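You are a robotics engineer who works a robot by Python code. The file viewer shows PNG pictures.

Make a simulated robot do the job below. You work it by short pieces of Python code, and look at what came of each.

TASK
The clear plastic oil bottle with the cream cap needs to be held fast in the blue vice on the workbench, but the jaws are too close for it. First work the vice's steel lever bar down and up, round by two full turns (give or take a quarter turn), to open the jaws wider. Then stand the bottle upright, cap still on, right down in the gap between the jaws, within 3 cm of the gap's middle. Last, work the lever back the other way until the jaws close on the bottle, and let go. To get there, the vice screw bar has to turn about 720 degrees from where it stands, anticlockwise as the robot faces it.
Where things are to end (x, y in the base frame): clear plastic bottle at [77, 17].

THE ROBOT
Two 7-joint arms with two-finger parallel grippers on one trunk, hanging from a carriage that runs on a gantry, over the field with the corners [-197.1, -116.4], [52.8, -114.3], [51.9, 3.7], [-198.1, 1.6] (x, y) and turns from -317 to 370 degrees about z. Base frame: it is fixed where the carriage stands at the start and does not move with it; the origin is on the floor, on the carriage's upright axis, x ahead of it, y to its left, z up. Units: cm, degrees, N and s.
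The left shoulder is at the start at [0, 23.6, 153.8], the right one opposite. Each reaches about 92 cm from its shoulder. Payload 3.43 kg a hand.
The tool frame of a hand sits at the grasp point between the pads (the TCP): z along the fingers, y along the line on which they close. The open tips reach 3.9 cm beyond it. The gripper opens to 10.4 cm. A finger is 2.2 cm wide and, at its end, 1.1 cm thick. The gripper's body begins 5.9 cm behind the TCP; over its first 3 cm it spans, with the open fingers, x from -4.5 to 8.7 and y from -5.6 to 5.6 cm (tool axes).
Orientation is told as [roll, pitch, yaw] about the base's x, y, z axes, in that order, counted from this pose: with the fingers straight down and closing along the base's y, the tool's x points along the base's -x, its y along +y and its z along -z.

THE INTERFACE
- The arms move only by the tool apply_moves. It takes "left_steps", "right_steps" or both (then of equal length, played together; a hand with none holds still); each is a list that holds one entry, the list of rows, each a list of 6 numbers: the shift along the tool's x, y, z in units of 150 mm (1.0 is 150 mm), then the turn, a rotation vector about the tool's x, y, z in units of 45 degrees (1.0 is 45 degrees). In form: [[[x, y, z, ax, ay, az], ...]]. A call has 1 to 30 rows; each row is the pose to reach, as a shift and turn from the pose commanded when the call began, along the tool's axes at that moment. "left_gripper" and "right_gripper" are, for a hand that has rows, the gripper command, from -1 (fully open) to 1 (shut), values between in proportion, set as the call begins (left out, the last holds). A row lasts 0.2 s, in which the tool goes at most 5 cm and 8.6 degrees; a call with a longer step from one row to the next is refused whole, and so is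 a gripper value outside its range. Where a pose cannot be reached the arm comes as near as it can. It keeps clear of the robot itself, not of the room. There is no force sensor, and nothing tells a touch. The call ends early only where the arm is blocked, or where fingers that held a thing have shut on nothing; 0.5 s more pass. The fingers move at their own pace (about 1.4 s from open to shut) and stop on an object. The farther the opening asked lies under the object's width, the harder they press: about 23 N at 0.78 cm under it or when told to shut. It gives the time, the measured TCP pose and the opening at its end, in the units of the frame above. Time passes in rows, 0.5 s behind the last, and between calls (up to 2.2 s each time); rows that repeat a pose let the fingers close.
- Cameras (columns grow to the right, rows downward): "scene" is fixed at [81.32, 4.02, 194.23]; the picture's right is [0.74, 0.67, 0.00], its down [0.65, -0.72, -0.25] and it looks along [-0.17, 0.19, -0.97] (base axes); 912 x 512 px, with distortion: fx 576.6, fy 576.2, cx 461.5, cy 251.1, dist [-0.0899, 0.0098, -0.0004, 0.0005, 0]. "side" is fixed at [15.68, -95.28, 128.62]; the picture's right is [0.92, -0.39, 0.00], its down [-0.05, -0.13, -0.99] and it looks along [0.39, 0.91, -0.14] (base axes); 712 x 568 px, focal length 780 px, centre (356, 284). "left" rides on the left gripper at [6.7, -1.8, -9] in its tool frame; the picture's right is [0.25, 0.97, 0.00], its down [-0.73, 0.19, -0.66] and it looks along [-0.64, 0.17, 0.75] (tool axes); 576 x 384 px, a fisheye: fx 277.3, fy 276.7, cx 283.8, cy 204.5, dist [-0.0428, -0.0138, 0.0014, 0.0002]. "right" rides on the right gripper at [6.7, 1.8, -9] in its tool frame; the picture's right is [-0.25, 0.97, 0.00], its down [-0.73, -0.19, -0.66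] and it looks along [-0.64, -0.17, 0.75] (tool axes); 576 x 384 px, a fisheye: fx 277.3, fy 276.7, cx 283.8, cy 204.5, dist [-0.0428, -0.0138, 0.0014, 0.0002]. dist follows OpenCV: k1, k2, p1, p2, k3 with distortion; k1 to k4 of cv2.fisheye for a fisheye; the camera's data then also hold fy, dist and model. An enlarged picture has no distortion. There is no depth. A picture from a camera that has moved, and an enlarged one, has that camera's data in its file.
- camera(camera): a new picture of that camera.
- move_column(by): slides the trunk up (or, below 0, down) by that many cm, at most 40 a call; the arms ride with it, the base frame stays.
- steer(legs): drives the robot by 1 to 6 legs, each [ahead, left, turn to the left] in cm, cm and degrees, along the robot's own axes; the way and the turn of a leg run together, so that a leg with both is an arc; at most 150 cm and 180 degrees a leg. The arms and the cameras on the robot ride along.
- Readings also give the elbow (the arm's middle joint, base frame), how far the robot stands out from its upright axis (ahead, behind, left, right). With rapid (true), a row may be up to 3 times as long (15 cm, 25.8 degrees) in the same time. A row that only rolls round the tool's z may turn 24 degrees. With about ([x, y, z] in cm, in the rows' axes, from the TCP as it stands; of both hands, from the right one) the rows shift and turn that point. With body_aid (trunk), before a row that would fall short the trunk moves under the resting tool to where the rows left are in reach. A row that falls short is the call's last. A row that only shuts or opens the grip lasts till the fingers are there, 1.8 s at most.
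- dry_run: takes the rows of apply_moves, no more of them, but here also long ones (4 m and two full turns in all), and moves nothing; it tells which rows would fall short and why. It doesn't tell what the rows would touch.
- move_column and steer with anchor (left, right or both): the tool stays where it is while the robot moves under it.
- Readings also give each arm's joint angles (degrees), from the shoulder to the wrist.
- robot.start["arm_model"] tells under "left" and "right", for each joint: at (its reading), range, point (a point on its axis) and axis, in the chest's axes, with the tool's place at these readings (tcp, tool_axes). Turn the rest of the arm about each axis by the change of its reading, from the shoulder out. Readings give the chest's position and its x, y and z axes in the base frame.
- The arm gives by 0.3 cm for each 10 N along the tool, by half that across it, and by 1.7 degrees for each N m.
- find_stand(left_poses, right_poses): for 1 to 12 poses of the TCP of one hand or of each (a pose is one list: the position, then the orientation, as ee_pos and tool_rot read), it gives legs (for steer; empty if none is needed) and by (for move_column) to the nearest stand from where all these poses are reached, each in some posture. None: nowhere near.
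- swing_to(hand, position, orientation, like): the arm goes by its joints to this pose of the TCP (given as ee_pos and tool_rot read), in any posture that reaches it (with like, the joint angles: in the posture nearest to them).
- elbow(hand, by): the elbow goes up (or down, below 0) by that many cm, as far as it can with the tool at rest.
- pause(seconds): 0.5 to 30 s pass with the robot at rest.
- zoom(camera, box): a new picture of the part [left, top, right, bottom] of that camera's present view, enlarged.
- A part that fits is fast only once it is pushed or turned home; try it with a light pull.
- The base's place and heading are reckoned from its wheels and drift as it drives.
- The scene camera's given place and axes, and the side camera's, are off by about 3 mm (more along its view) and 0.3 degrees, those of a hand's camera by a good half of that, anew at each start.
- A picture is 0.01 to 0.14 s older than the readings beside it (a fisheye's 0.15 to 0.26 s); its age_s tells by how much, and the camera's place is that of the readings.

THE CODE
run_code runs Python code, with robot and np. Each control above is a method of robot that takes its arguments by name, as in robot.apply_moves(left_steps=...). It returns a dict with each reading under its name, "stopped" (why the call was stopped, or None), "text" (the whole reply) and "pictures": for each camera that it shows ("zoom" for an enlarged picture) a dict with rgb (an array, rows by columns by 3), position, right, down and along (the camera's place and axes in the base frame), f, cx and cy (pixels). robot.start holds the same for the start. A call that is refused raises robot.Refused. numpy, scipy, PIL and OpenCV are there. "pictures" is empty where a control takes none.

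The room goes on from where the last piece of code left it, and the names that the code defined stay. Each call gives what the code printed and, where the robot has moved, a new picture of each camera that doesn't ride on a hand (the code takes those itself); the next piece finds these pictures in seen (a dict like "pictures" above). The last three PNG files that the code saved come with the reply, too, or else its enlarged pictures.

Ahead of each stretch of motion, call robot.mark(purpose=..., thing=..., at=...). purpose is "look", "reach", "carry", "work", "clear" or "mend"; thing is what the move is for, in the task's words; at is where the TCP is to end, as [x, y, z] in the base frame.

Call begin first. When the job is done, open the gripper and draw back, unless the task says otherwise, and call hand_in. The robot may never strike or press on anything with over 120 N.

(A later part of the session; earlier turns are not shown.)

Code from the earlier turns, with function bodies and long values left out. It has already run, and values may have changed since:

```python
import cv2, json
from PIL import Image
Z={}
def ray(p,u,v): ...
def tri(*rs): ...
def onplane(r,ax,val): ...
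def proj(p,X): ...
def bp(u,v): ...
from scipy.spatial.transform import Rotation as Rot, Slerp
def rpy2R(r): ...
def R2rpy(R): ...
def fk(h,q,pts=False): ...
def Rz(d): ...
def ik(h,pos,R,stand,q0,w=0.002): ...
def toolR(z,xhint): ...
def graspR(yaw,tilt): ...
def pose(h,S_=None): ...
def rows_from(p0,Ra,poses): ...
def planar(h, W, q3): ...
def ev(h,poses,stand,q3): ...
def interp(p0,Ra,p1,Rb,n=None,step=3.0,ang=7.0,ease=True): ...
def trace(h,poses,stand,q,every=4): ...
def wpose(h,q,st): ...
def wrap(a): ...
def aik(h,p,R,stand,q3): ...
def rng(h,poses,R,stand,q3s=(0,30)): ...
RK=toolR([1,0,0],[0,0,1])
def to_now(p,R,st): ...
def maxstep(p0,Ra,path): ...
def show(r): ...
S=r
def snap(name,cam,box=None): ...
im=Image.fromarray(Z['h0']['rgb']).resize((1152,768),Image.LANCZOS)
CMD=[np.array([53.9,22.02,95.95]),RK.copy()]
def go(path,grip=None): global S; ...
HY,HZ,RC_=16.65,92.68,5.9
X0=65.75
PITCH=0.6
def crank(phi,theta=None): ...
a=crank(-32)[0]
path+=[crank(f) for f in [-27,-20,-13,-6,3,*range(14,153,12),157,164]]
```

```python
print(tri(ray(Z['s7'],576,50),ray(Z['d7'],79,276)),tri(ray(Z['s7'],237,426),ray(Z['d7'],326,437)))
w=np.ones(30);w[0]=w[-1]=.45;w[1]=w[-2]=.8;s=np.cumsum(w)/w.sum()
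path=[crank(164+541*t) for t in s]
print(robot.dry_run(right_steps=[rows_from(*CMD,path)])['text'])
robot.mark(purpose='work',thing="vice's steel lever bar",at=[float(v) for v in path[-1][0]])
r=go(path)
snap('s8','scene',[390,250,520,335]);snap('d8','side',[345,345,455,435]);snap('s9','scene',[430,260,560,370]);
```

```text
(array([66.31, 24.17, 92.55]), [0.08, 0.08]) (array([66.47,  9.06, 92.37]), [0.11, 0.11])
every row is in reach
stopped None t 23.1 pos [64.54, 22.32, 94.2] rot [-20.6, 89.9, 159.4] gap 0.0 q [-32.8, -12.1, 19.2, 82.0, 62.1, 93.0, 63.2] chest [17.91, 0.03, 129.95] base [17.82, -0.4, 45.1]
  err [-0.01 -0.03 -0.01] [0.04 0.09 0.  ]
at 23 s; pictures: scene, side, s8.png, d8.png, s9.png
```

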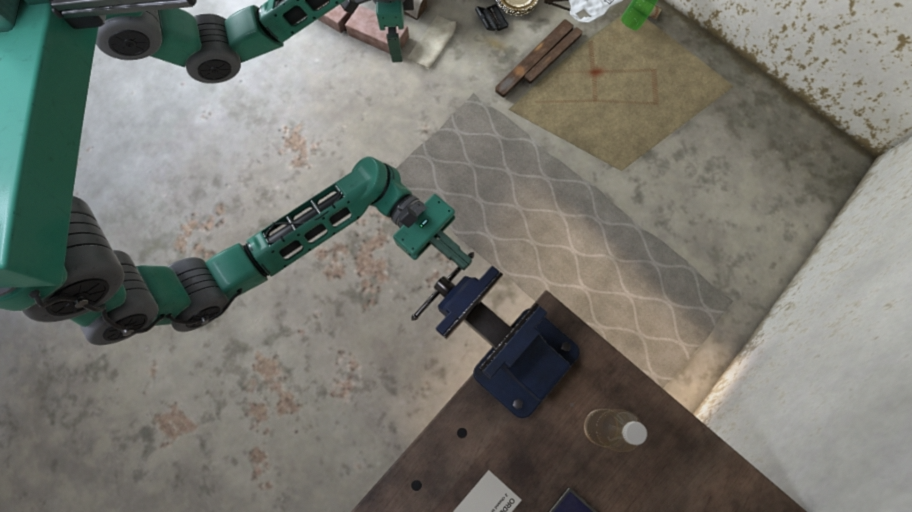

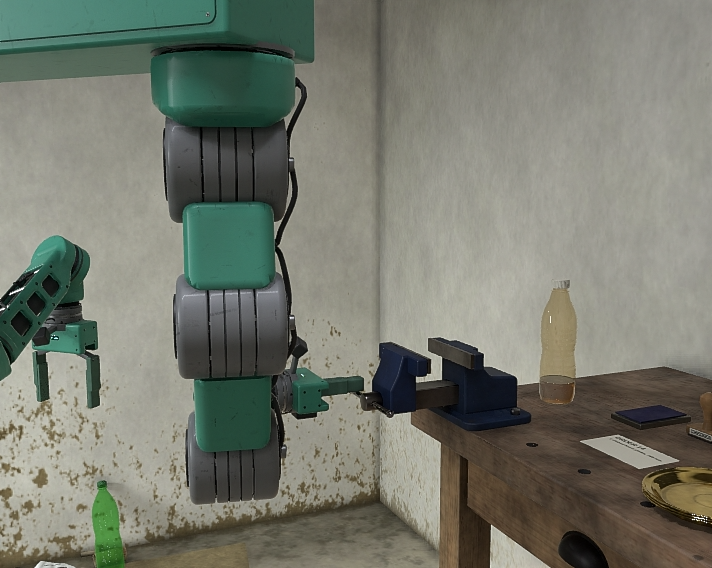

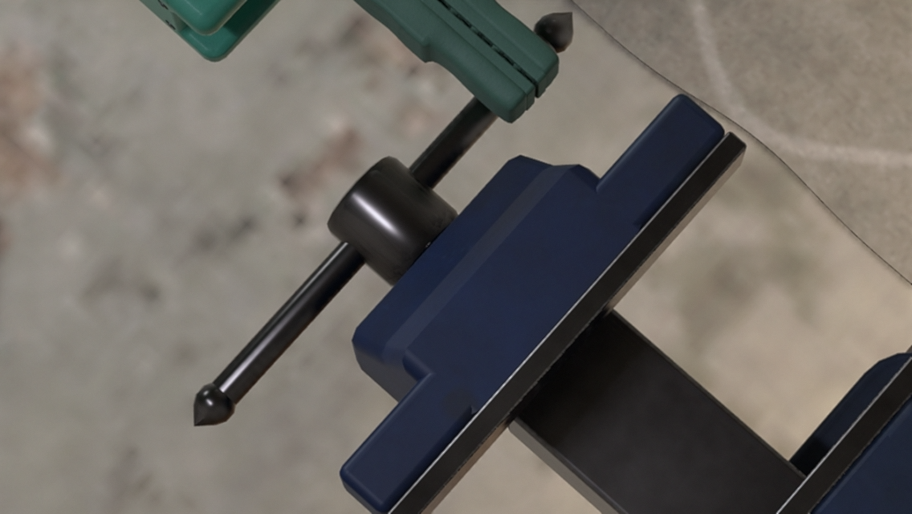

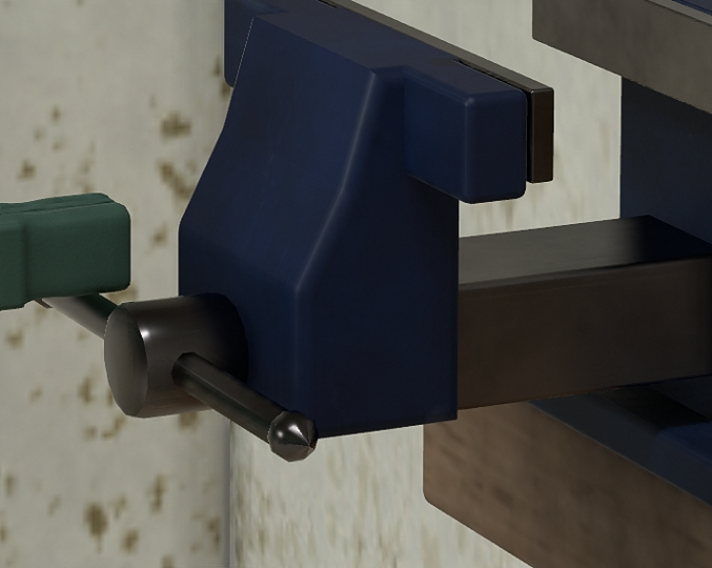

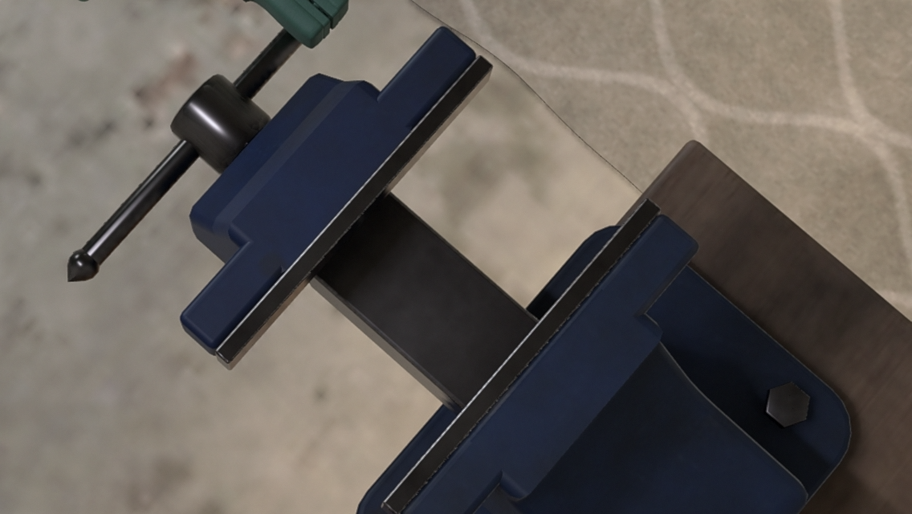

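```python
print('ballR',tri(ray(Z['s8'],213,406),ray(Z['d8'],292,436)))
print('moving jaw',onplane(ray(Z['s9'],231,363),2,100.32),onplane(ray(Z['s9'],492,66),2,100.32),'fixed',onplane(ray(Z['s9'],383,505),2,100.32),onplane(ray(Z['s9'],647,200),2,100.32))
print('slide',*[onplane(ray(Z['s9'],*u),2,94.05) for u in [(393,193),(538,320),(316,276),(459,407)]])
from scipy.interpolate import CubicSpline, PchipInterpolator
def spline(P,n):
    P=np.array(P,float);d=np.r_[0,np.cumsum(np.linalg.norm(np.diff(P[:,:3],axis=0),axis=1))]
    w=np.ones(n);w[0]=w[-1]=.35;w[1]=w[-2]=.75;s=np.cumsum(w)/w.sum()
    return PchipInterpolator(d,P)(s*d[-1])
G=np.array([102.7,17.15,101.3]);RG=graspR(0,28)
robot.mark(purpose='reach',thing='clear plastic oil bottle',at=G.tolist())
pa=[(v[:3],graspR(0,v[3])) for v in spline([[*CMD[0],0],[64.2,22.3,99,1],[66,21.3,106,8]],6)]
pb=[(v[:3],graspR(0,v[3])) for v in spline([[66,21.3,106,8],[74,19,108.5,18],[86,17.15,107.8,28],[95,17.15,104.6,28],[*G,28]],18)]
t=robot.dry_run(right_steps=[rows_from(*CMD,pa+pb)])['text'];print(t)
if t.startswith('every'):
    r=go(pa)
    if not r['stopped']: r=go(pb,-1)
snap('s10','scene',[540,370,700,480]);snap('d10','side',[420,230,640,415]);snap('h4','right');
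```

```text
ballR (array([65.55,  9.01, 92.52]), [0.12, 0.12])
moving jaw [ 73.04   9.59 100.32] [ 72.82  23.7  100.32] fixed [ 80.21   9.52 100.32] [ 80.09  23.73 100.32]
slide [72.71 18.79 94.05] [79.92 18.85 94.05] [72.66 14.5  94.05] [79.86 14.45 94.05]
every row is in reach
stopped None t 24.7 pos [66.1, 21.29, 106.04] rot [0.8, 82.0, -178.9] gap 0.0 q [-29.8, -17.1, 30.0, 96.9, 74.7, 94.0, 39.5] chest [17.91, 0.04, 129.95] base [17.82, -0.4, 45.1]
  err [ 0.1  -0.01  0.04] [-0.11 -0.    0.31]
stopped None t 28.8 pos [102.7, 17.11, 101.17] rot [0.4, 61.6, -179.7] gap 10.36 q [10.5, 28.1, 19.5, 53.8, 124.0, 60.8, 28.7] chest [17.89, 0.03, 129.95] base [17.82, -0.4, 45.1]
  err [-0.   -0.04 -0.13] [-0.19  0.4  -0.05]
at 29 s; pictures: scene, side, s10.png, d10.png, h4.png
```

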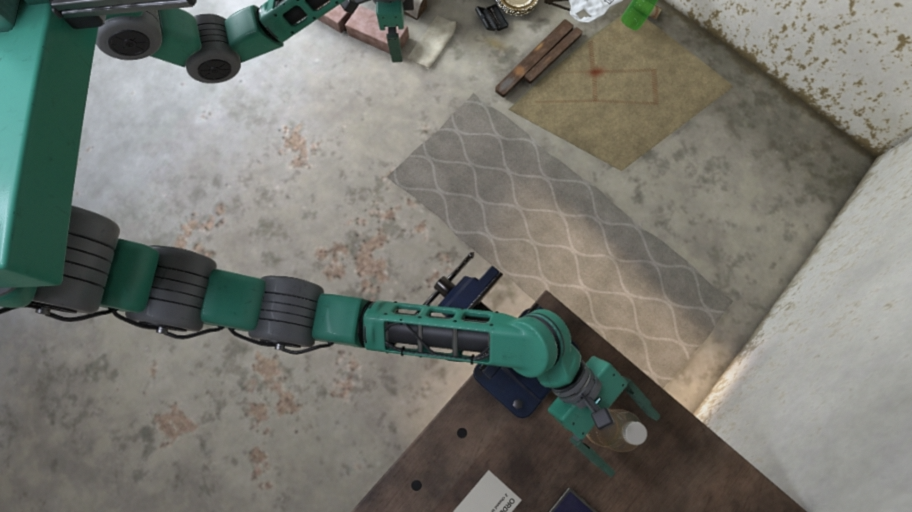

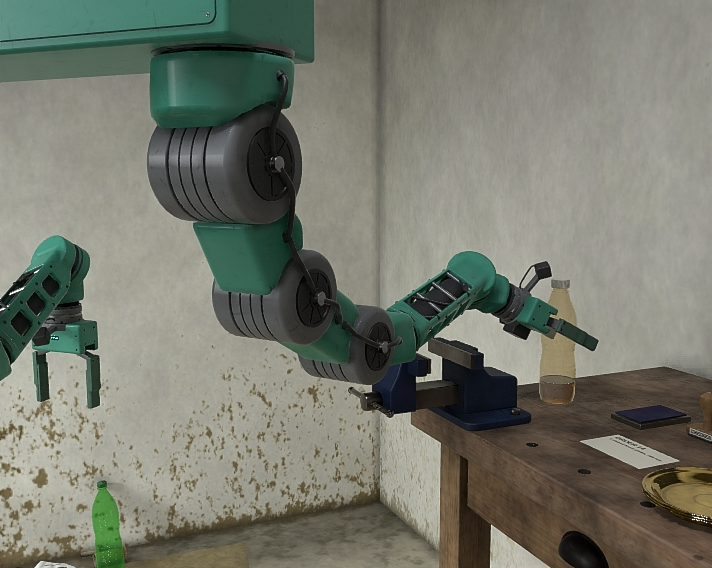

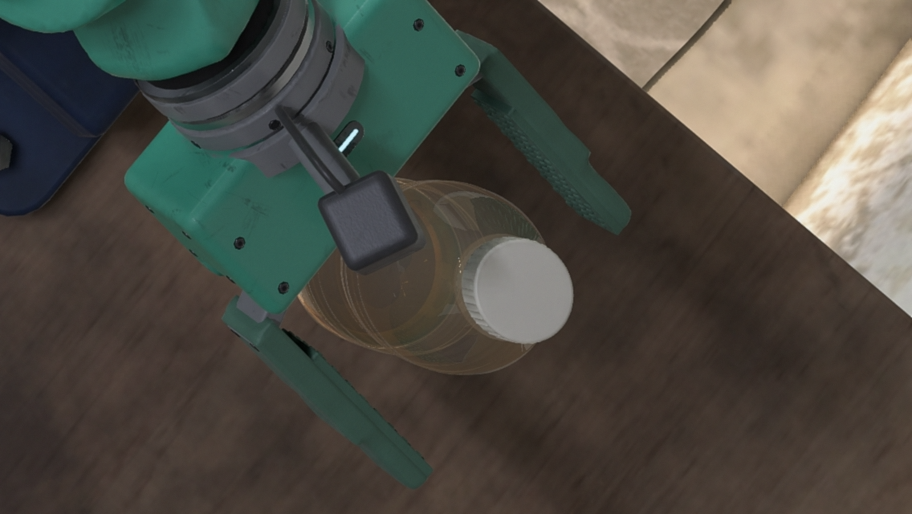

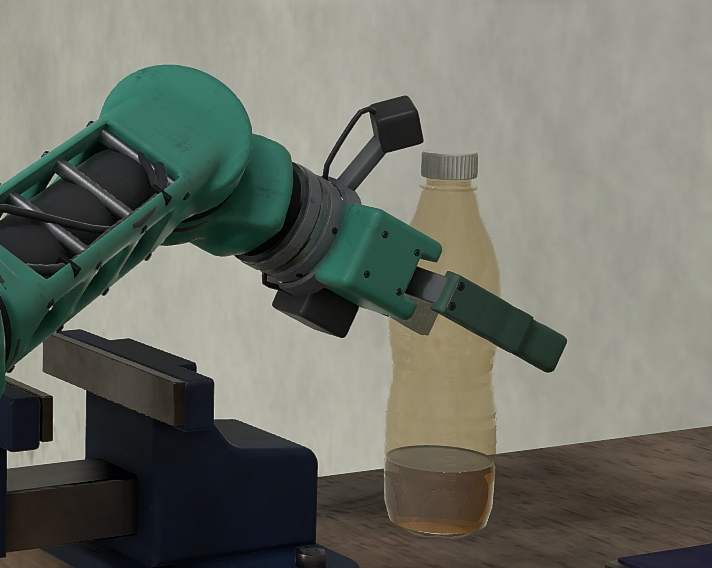

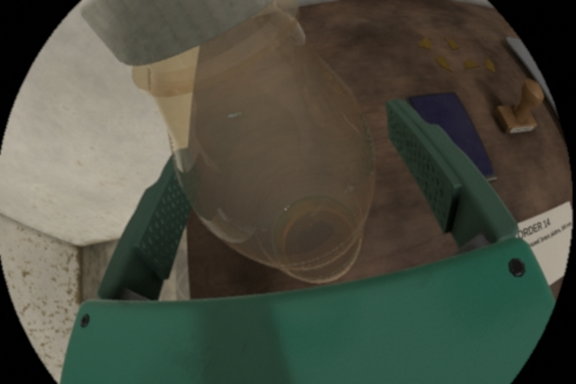

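```python
a=onplane(ray(Z['s10'],618,235),2,100.2);b=onplane(ray(Z['s10'],432,470),2,100.2);print(a,b,(a+b)/2)
assert abs((a+b)[1]/2-17.05)<0.5
r=go([(G,RG)],1)
assert 5.7<r['right_finger_gap']<6.7
snap('d11','side',[490,270,630,415])
T=np.array([76.65,16.75,107.35])
robot.mark(purpose='carry',thing='clear plastic oil bottle',at=T.tolist())
pc=[(v,RG) for v in spline([G,[102.5,17.15,106],[98,17.1,113.5],[88,16.95,116.5],[80,16.8,116.2],[76.6,16.75,115.3]],20)]
t=robot.dry_run(right_steps=[rows_from(*CMD,pc+[(T,RG)])])['text'];print(t)
if t.startswith('every'): r=go(pc)
snap('s12','scene',[430,260,560,370]);snap('d12','side',[350,200,520,420]);
```

```text
[106.83  22.22 100.2 ] [106.79  11.64 100.2 ] [106.81  16.93 100.2 ]
stopped None t 30.6 pos [102.72, 17.1, 101.17] rot [0.4, 61.7, -179.7] gap 5.89 q [10.5, 28.1, 19.4, 53.8, 124.0, 60.7, 28.7] chest [17.9, 0.03, 129.95] base [17.82, -0.4, 45.1]
  err [ 0.02 -0.05 -0.13] [-0.19  0.3  -0.05]
every row is in reach
stopped None t 35.1 pos [76.75, 16.88, 115.15] rot [0.4, 61.8, -179.8] gap 5.89 q [-10.2, -8.8, 44.9, 95.4, 100.4, 104.7, 5.1] chest [17.9, 0.03, 129.95] base [17.82, -0.4, 45.1]
  err [ 0.15  0.13 -0.15] [-0.19  0.2  -0.15]
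at 35 s; pictures: scene, side, d11.png, s12.png, d12.png
```

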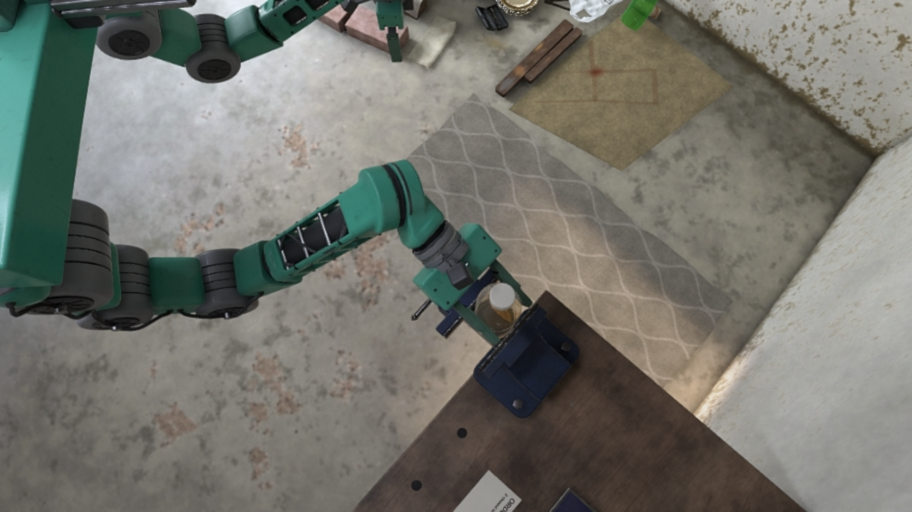

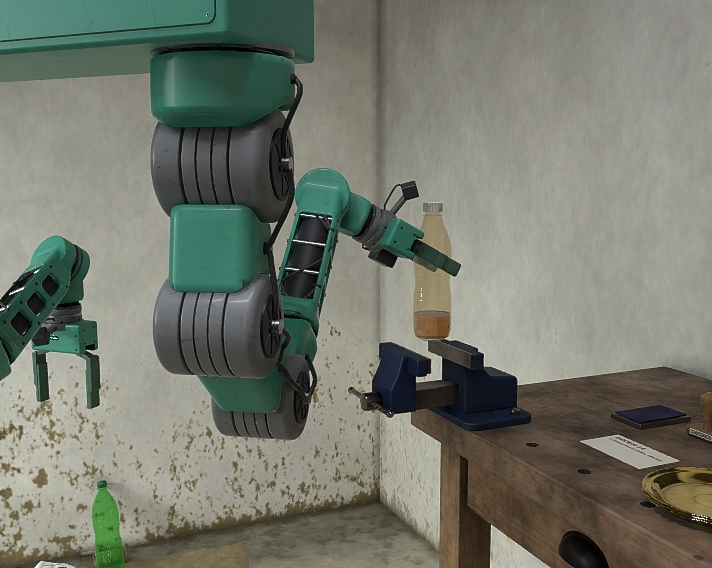

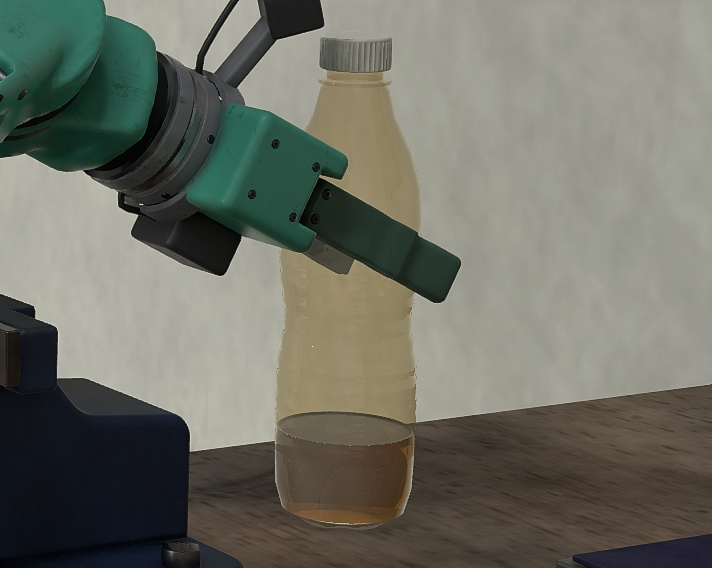

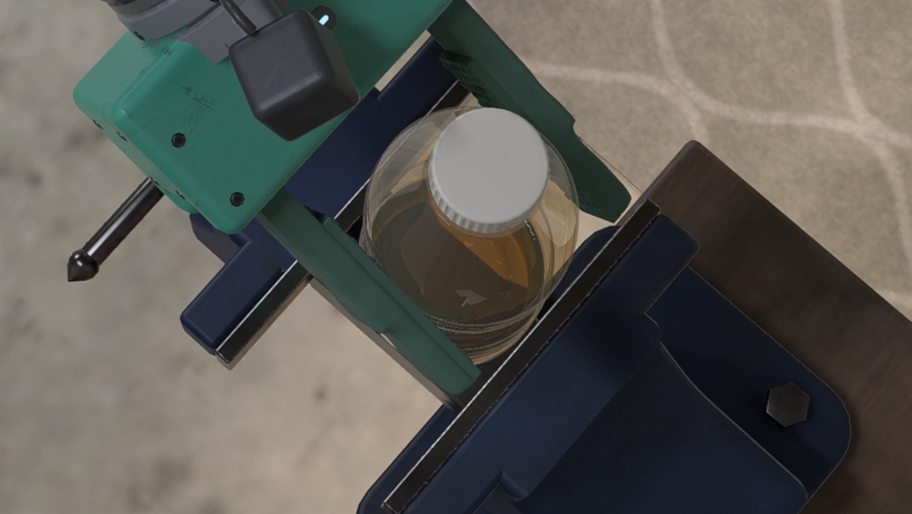

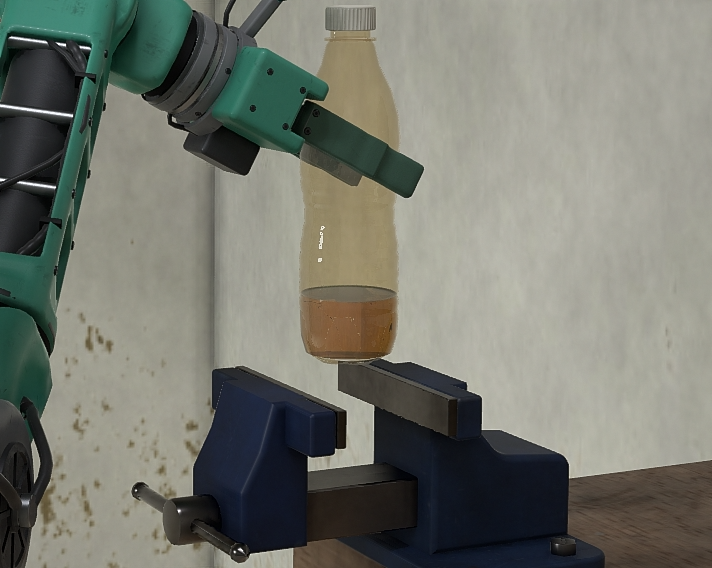

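```python
cap,e=tri(ray(Z['s12'],490,166),ray(Z['d12'],351,7));print('cap',cap,e)
print('foot',onplane(ray(Z['d12'],349.3,320),1,cap[1]),'cap by side',onplane(ray(Z['d12'],351,7),1,cap[1]))
def overlay(name,circles,out):
    im=Z[name]['rgb'].copy()
    for c,rad,col in circles:
        a=np.radians(np.arange(0,360,6));P=np.array(c)+rad*np.stack([np.cos(a),np.sin(a),0*a],1)
        for u,v in proj(Z[name],P): cv2.circle(im,(int(round(u)),int(round(v))),1,col,-1)
    Image.fromarray(im).save(out)
snap('d13','side',[385,305,485,400])
C=[([cap[0],cap[1],z],rad,col) for z,rad,col in [(cap[2],1.6,(255,0,0)),(104.6,3.15,(0,255,255)),(102,2.2,(255,255,0))]]
overlay('s12',C,'o1.png');overlay('d13',C,'o2.png')
```

```text
cap [ 76.66  16.64 124.32] [0.09, 0.09]
foot [ 76.74  16.64 104.38] cap by side [ 76.56  16.64 124.33]
at 35 s; pictures: d13.png, o1.png, o2.png
```

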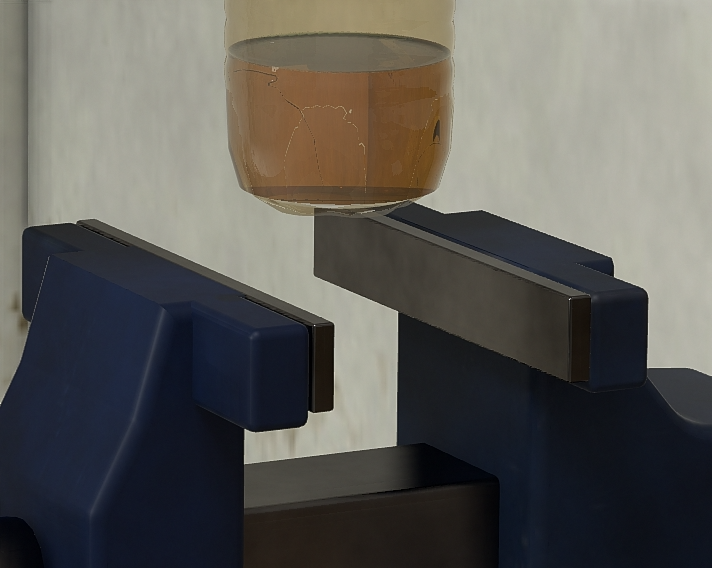

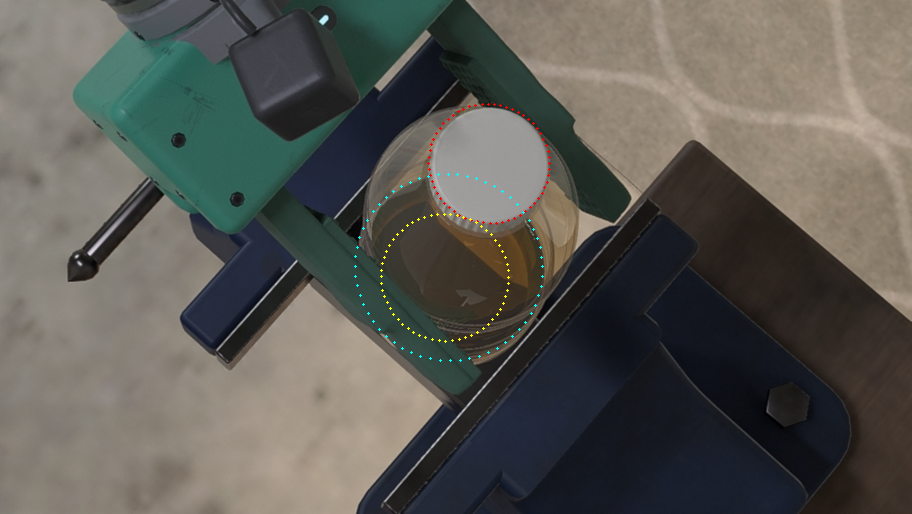

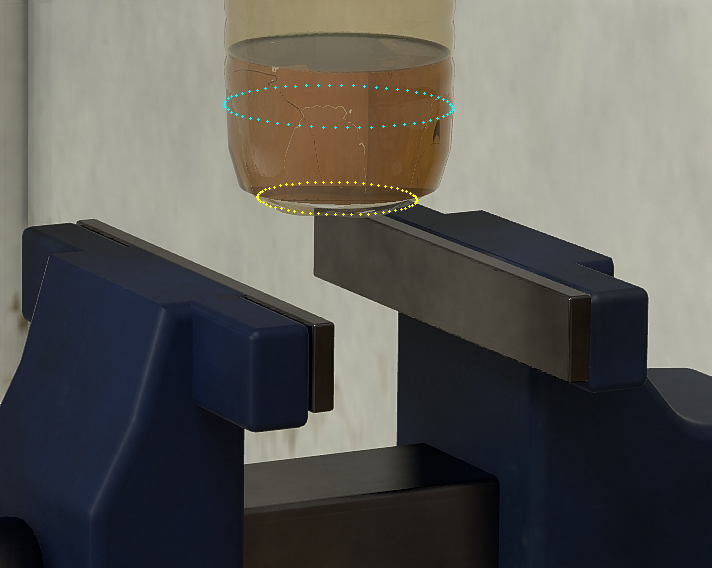

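```python
T=np.array([76.7,16.76,107.3])
robot.mark(purpose='carry',thing='clear plastic oil bottle',at=T.tolist())
pd=[(np.array([x,16.76,z]),RG) for x,z in [(76.58,114.8),(76.56,113.9),(76.56,112.8),(76.56,111.5),(76.58,110.2),(76.62,109.1),(76.67,108.3),(76.7,107.8),(76.7,107.5),(76.7,107.3)]]
r=go(pd)
snap('s14','scene',[430,260,560,370]);snap('d14','side',[370,240,500,410]);snap('d15','side',[395,335,475,410]);
```

```text
stopped None t 37.2 pos [76.77, 16.78, 107.27] rot [0.3, 61.8, -179.9] gap 5.89 q [-10.1, -13.0, 38.1, 96.2, 103.8, 95.1, 16.9] chest [17.9, 0.02, 129.96] base [17.82, -0.4, 45.1]
  err [ 0.07  0.02 -0.03] [-0.14  0.2  -0.16]
at 37 s; pictures: scene, side, s14.png, d14.png, d15.png
```

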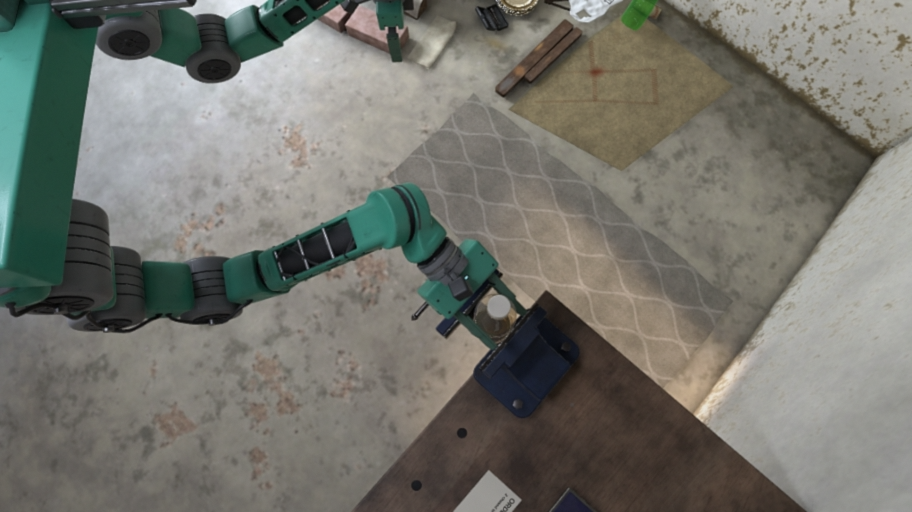

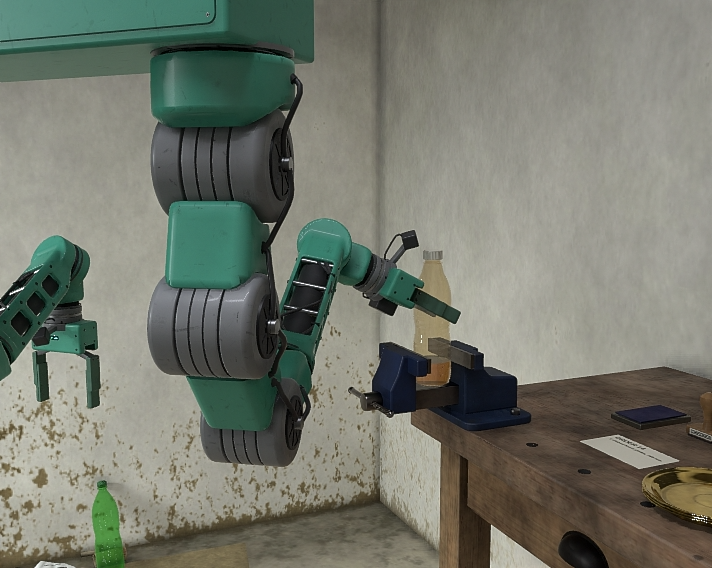

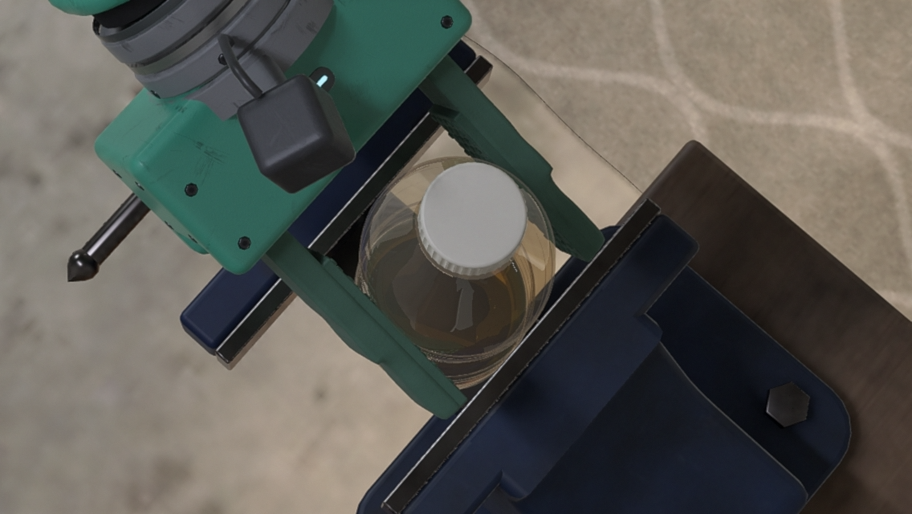

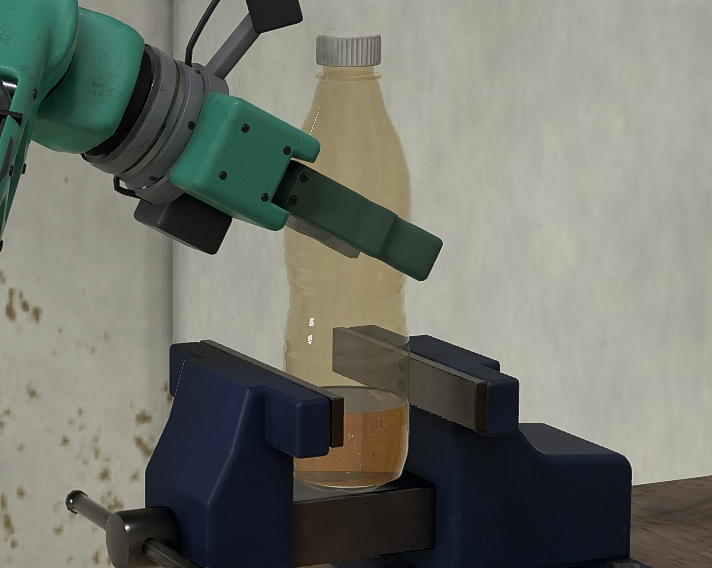

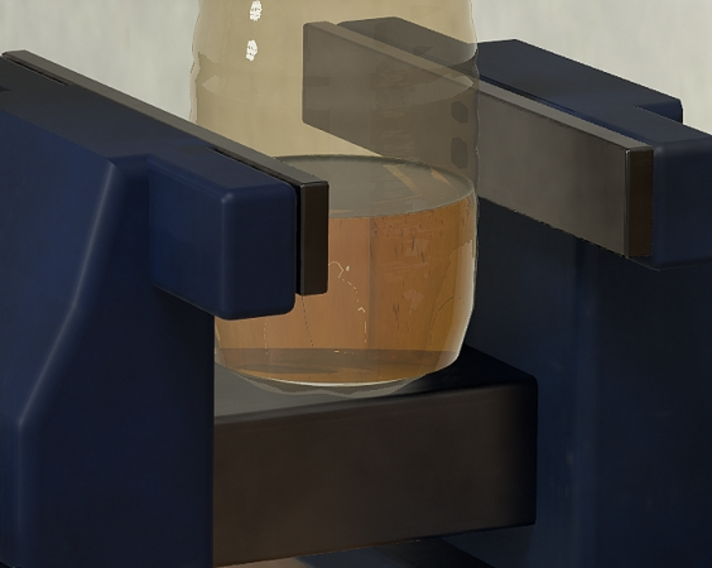

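```python
print('cap',tri(ray(Z['s14'],473,215),ray(Z['d14'],349,35)))
B=np.array([66.5,16.2,108.3])
robot.mark(purpose='clear',thing='clear plastic oil bottle',at=B.tolist())
r=go([(T,RG)],-1)
snap('s16','scene',[430,260,560,370]);snap('d16','side',[370,240,500,410]);
```

```text
cap (array([ 76.73,  16.61, 116.56]), [0.09, 0.09])
stopped None t 38.4 pos [76.76, 16.75, 107.26] rot [0.5, 61.9, -179.6] gap 10.42 q [-10.2, -13.1, 38.0, 96.1, 103.8, 95.0, 17.0] chest [17.9, 0.02, 129.95] base [17.82, -0.4, 45.1]
  err [ 0.06 -0.01 -0.04] [-0.24  0.1  -0.04]
at 38 s; pictures: scene, side, s16.png, d16.png
```

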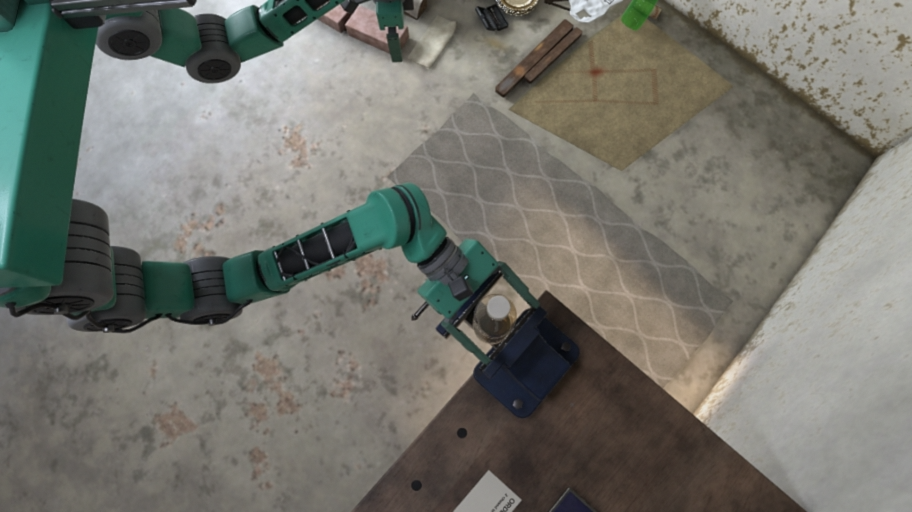

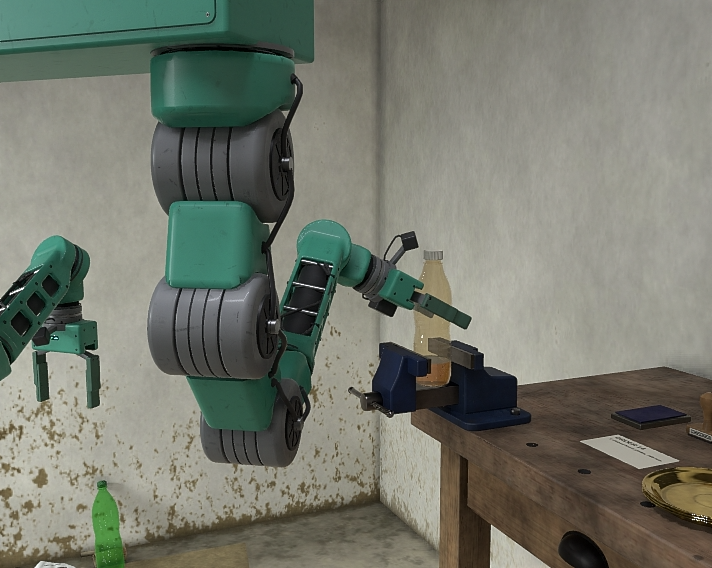

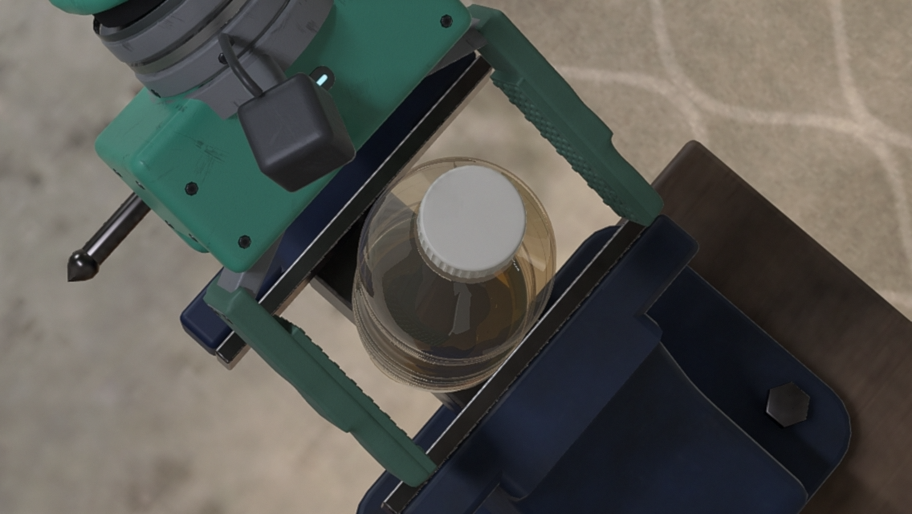

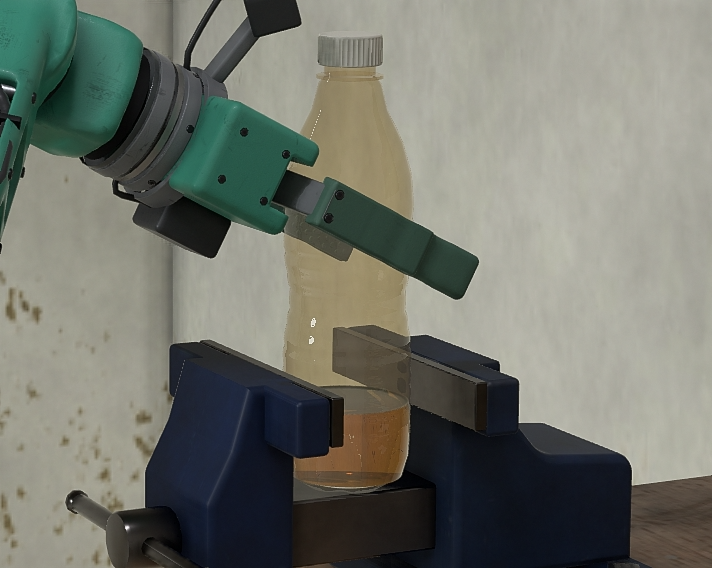

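```python
def back(D):
    return crank(196-D,theta=720-max(D,0))
pe=[(v[:3],graspR(0,v[3])) for v in spline([[*T,28],[71.5,16.7,108.0,26],[67,16.2,107.2,20]],6)]
pf=[(v[:3],graspR(0,v[3])) for v in spline([[67,16.2,107.2,20],[63.6,13.8,103.2,9],[63.4,12.2,99.3,1.5],[*back(-16)[0],0]],10)]
w=np.ones(30);w[0]=w[-1]=.4;w[1]=w[-2]=.6;w[2]=w[-3]=.8;s=np.cumsum(w)/w.sum()
pg=[back(-16+(490+16)*t) for t in s]
t=robot.dry_run(right_steps=[rows_from(*CMD,pe+pf+pg[2::3])])['text'];print(t)
assert t.startswith('every')
r=go(pe)
assert not r['stopped']
robot.mark(purpose='reach',thing="vice's steel lever bar",at=[float(v) for v in pf[-1][0]])
r=go(pf,1)
assert not r['stopped'] and r['right_finger_gap']<0.3
SB=[445,280,545,360];DB=[385,325,490,410];CB=[385,240,490,325]
def snaps(k):
    snap('C'+k,'side',CB);snap('S'+k,'scene',SB);snap('D'+k,'side',DB)
snaps('0')
robot.mark(purpose='work',thing="vice's steel lever bar",at=[float(v) for v in pg[-1][0]])
r=go(pg)
snaps('490');snap('H490','right');
```

```text
every row is in reach
stopped None t 40.0 pos [67.01, 16.32, 107.27] rot [-0.2, 69.9, -179.9] gap 10.42 q [-24.4, -25.2, 36.6, 106.6, 87.3, 99.0, 26.2] chest [17.9, 0.01, 129.96] base [17.82, -0.4, 45.1]
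  err [0.01 0.12 0.07] [0.07 0.1  0.29]
stopped None t 42.4 pos [64.64, 11.56, 95.75] rot [-13.4, 89.6, 166.5] gap 0.0 q [-28.2, -32.4, 21.2, 101.1, 64.9, 87.2, 64.6] chest [17.9, 0.02, 129.95] base [17.82, -0.4, 45.1]
  err [ 0.09 -0.09 -0.06] [ 0.09  0.39 -0.1 ]
stopped None t 48.7 pos [65.42, 19.08, 87.22] rot [-9.3, 89.5, 170.6] gap 0.0 q [-30.4, -12.8, 14.7, 76.9, 60.9, 90.4, 74.7] chest [17.9, 0.01, 129.95] base [17.82, -0.4, 45.1]
  err [ 0.05  0.03 -0.07] [ 0.08  0.49 -0.1 ]
at 49 s; pictures: scene, side, S490.png, D490.png, H490.png
```

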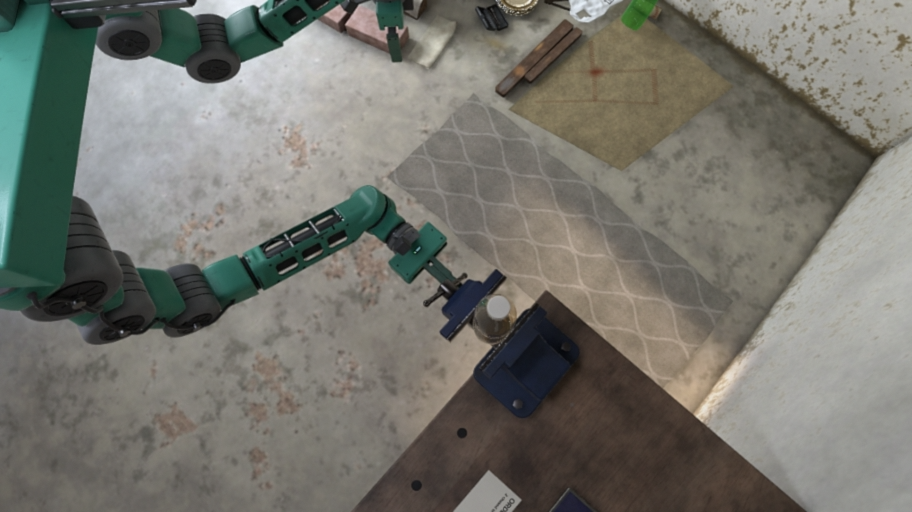

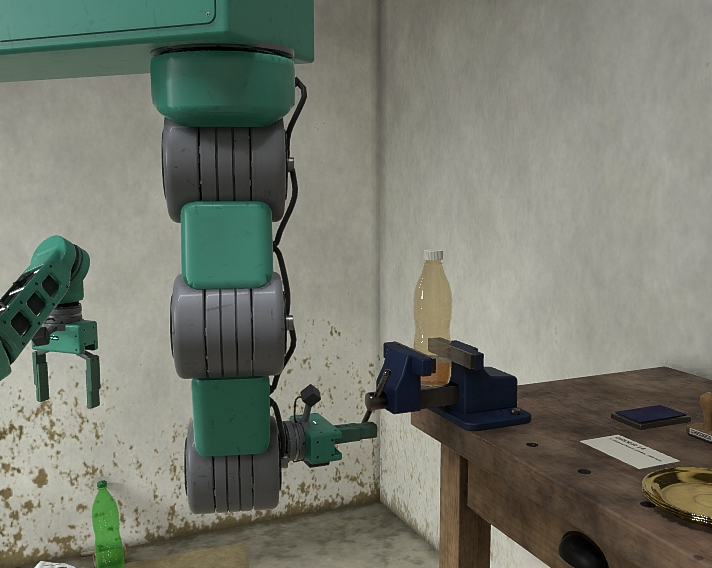

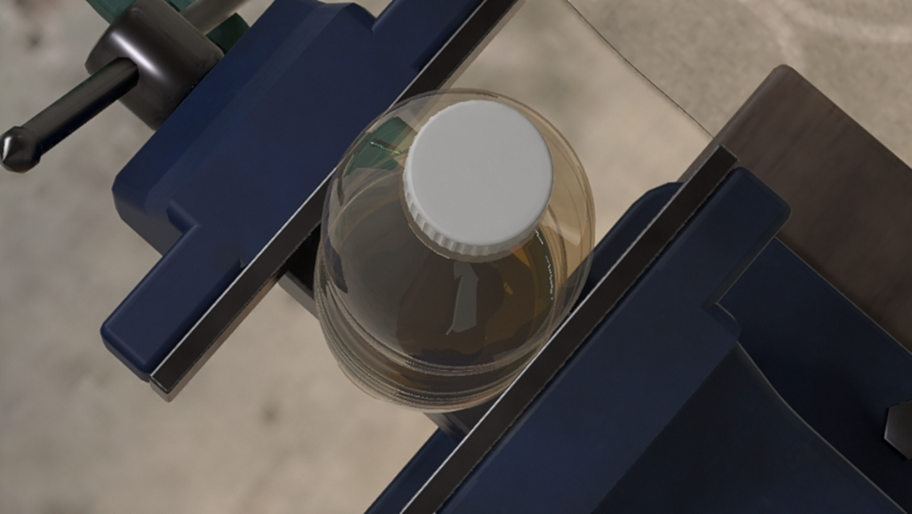

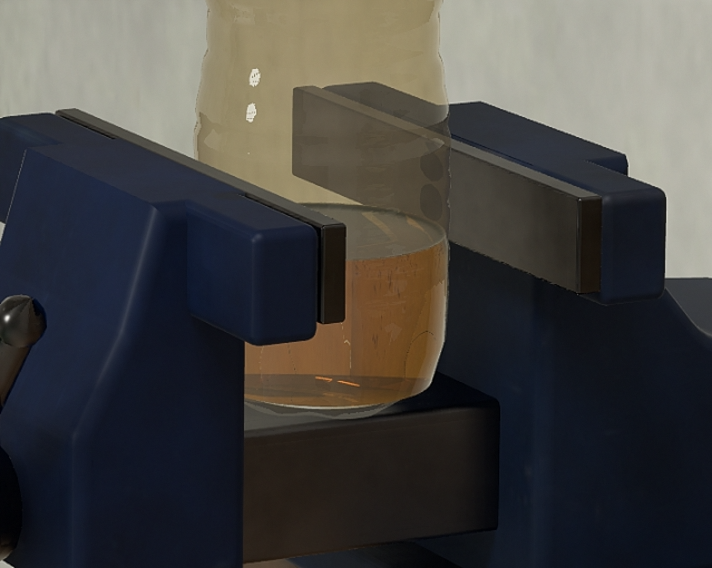

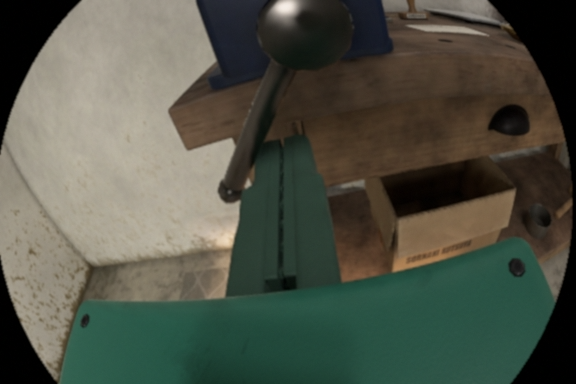

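```python
def shift(a,b,box,init=(0,0)):
    A=cv2.cvtColor(Z[a]['rgb'],cv2.COLOR_RGB2GRAY).astype(np.float32);Bm=cv2.cvtColor(Z[b]['rgb'],cv2.COLOR_RGB2GRAY).astype(np.float32)
    l,t,r_,bt=box;tp=A[t:bt,l:r_]
    m=cv2.matchTemplate(Bm,tp,cv2.TM_CCOEFF_NORMED)
    mask=np.zeros(m.shape,np.uint8);mask[max(0,t-45):t+45,max(0,l-45):l+45]=1
    loc=cv2.minMaxLoc(m,mask)[3]
    W=np.array([[1,0,loc[0]],[0,1,loc[1]]],np.float32)
    cc,W=cv2.findTransformECC(tp,Bm,W,cv2.MOTION_TRANSLATION,(3,100,1e-6),None,3)
    return np.array([W[0,2]-l,W[1,2]-t]),cc
def pxcm(name,P):
    u=proj(Z[name],[P,np.array(P)+[1,0,0]]);return u[1]-u[0]
def report(k):
    j,c1=shift('D0','D'+k,(220,215,325,350));cp,c2=shift('C0','C'+k,(250,50,395,160));sc,c3=shift('S0','S'+k,(410,100,555,255))
    sj,c4=shift('S0','S'+k,(60,270,190,400))
    u=pxcm('S0',[76.7,16.6,116.5]);v=pxcm('S0',[73,9.6,100.3])
    ft,c5=shift('D0','D'+k,(375,345,455,410))
    print(k,'jaw mm %.2f / %.2f'%(10*j[0]/pxcm('D0',[73,9.6,99])[0],10*sj@v/(v@v)),'cap mm %.2f / %.2f'%(10*cp[0]/pxcm('C0',[76.7,16.6,116])[0],10*sc@u/(u@u)),'foot px',ft,np.round([c1,c4,c2,c3,c5],2))
report('490')
print('jaw',onplane(ray(Z['S490'],168,394),2,100.32),onplane(ray(Z['S490'],518,0),2,100.32),'fixed',onplane(ray(Z['S490'],721,145),2,100.32),onplane(ray(Z['S490'],399,511),2,100.32))
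print('bar end',tri(ray(Z['S490'],20,150),ray(Z['D490'],20,321)))
Image.fromarray(Z['C490']['rgb']).save('c.png')
snap('w','side',[408,335,458,375]);
```

```text
490 jaw mm 8.12 / 8.11 cap mm 0.15 / 0.16 foot px [ 0.74 -0.01] [0.99 1.   0.99 0.99 1.  ]
jaw [ 73.82   9.53 100.32] [ 73.7   23.16 100.32] fixed [ 80.08  23.8  100.32] [ 80.09  11.28 100.32]
bar end (array([66.36, 11.8 , 98.22]), [0.11, 0.11])
at 49 s; pictures: c.png, w.png
```

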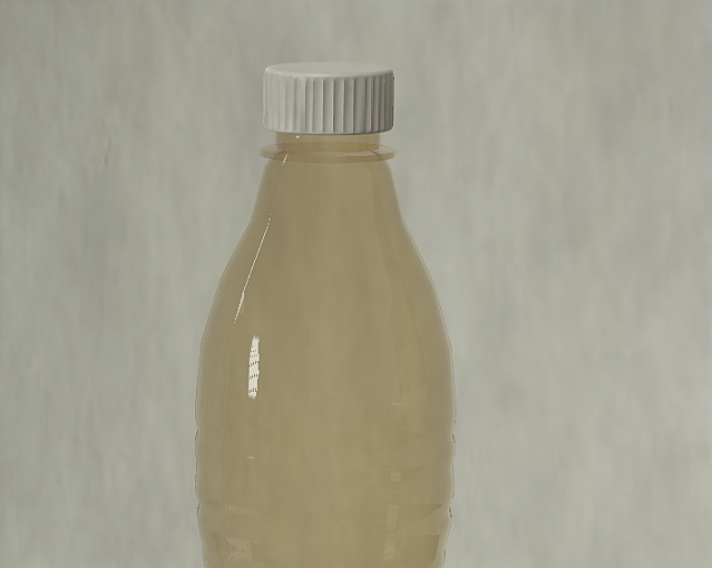

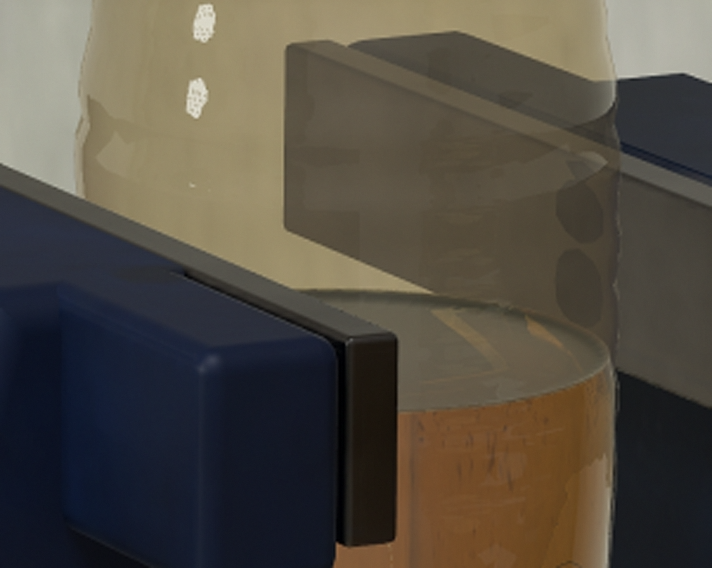

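```python
DD=490
def more(d,n=4):
    global DD
    p=[back(DD+d*(i+1)/n) for i in range(n)]
    robot.mark(purpose='work',thing="vice's steel lever bar",at=[float(v) for v in p[-1][0]])
    r=go(p);DD+=d;snaps(str(DD));report(str(DD));return r
r=more(20)
```

```text
stopped None t 49.9 pos [65.28, 20.32, 88.17] rot [9.3, 89.4, -171.0] gap 0.0 q [-31.0, -10.8, 15.3, 75.9, 61.3, 91.1, 72.7] chest [17.95, -0.09, 130.03] base [17.82, -0.41, 45.1]
  err [-0.12 -0.43 -0.27] [-0.1   0.59 -0.3 ]
510 jaw mm 8.40 / 8.39 cap mm 0.27 / 0.29 foot px [ 1.24 -0.03] [0.99 1.   0.99 0.98 1.  ]
at 50 s; pictures: scene, side, C510.png, S510.png, D510.png
```

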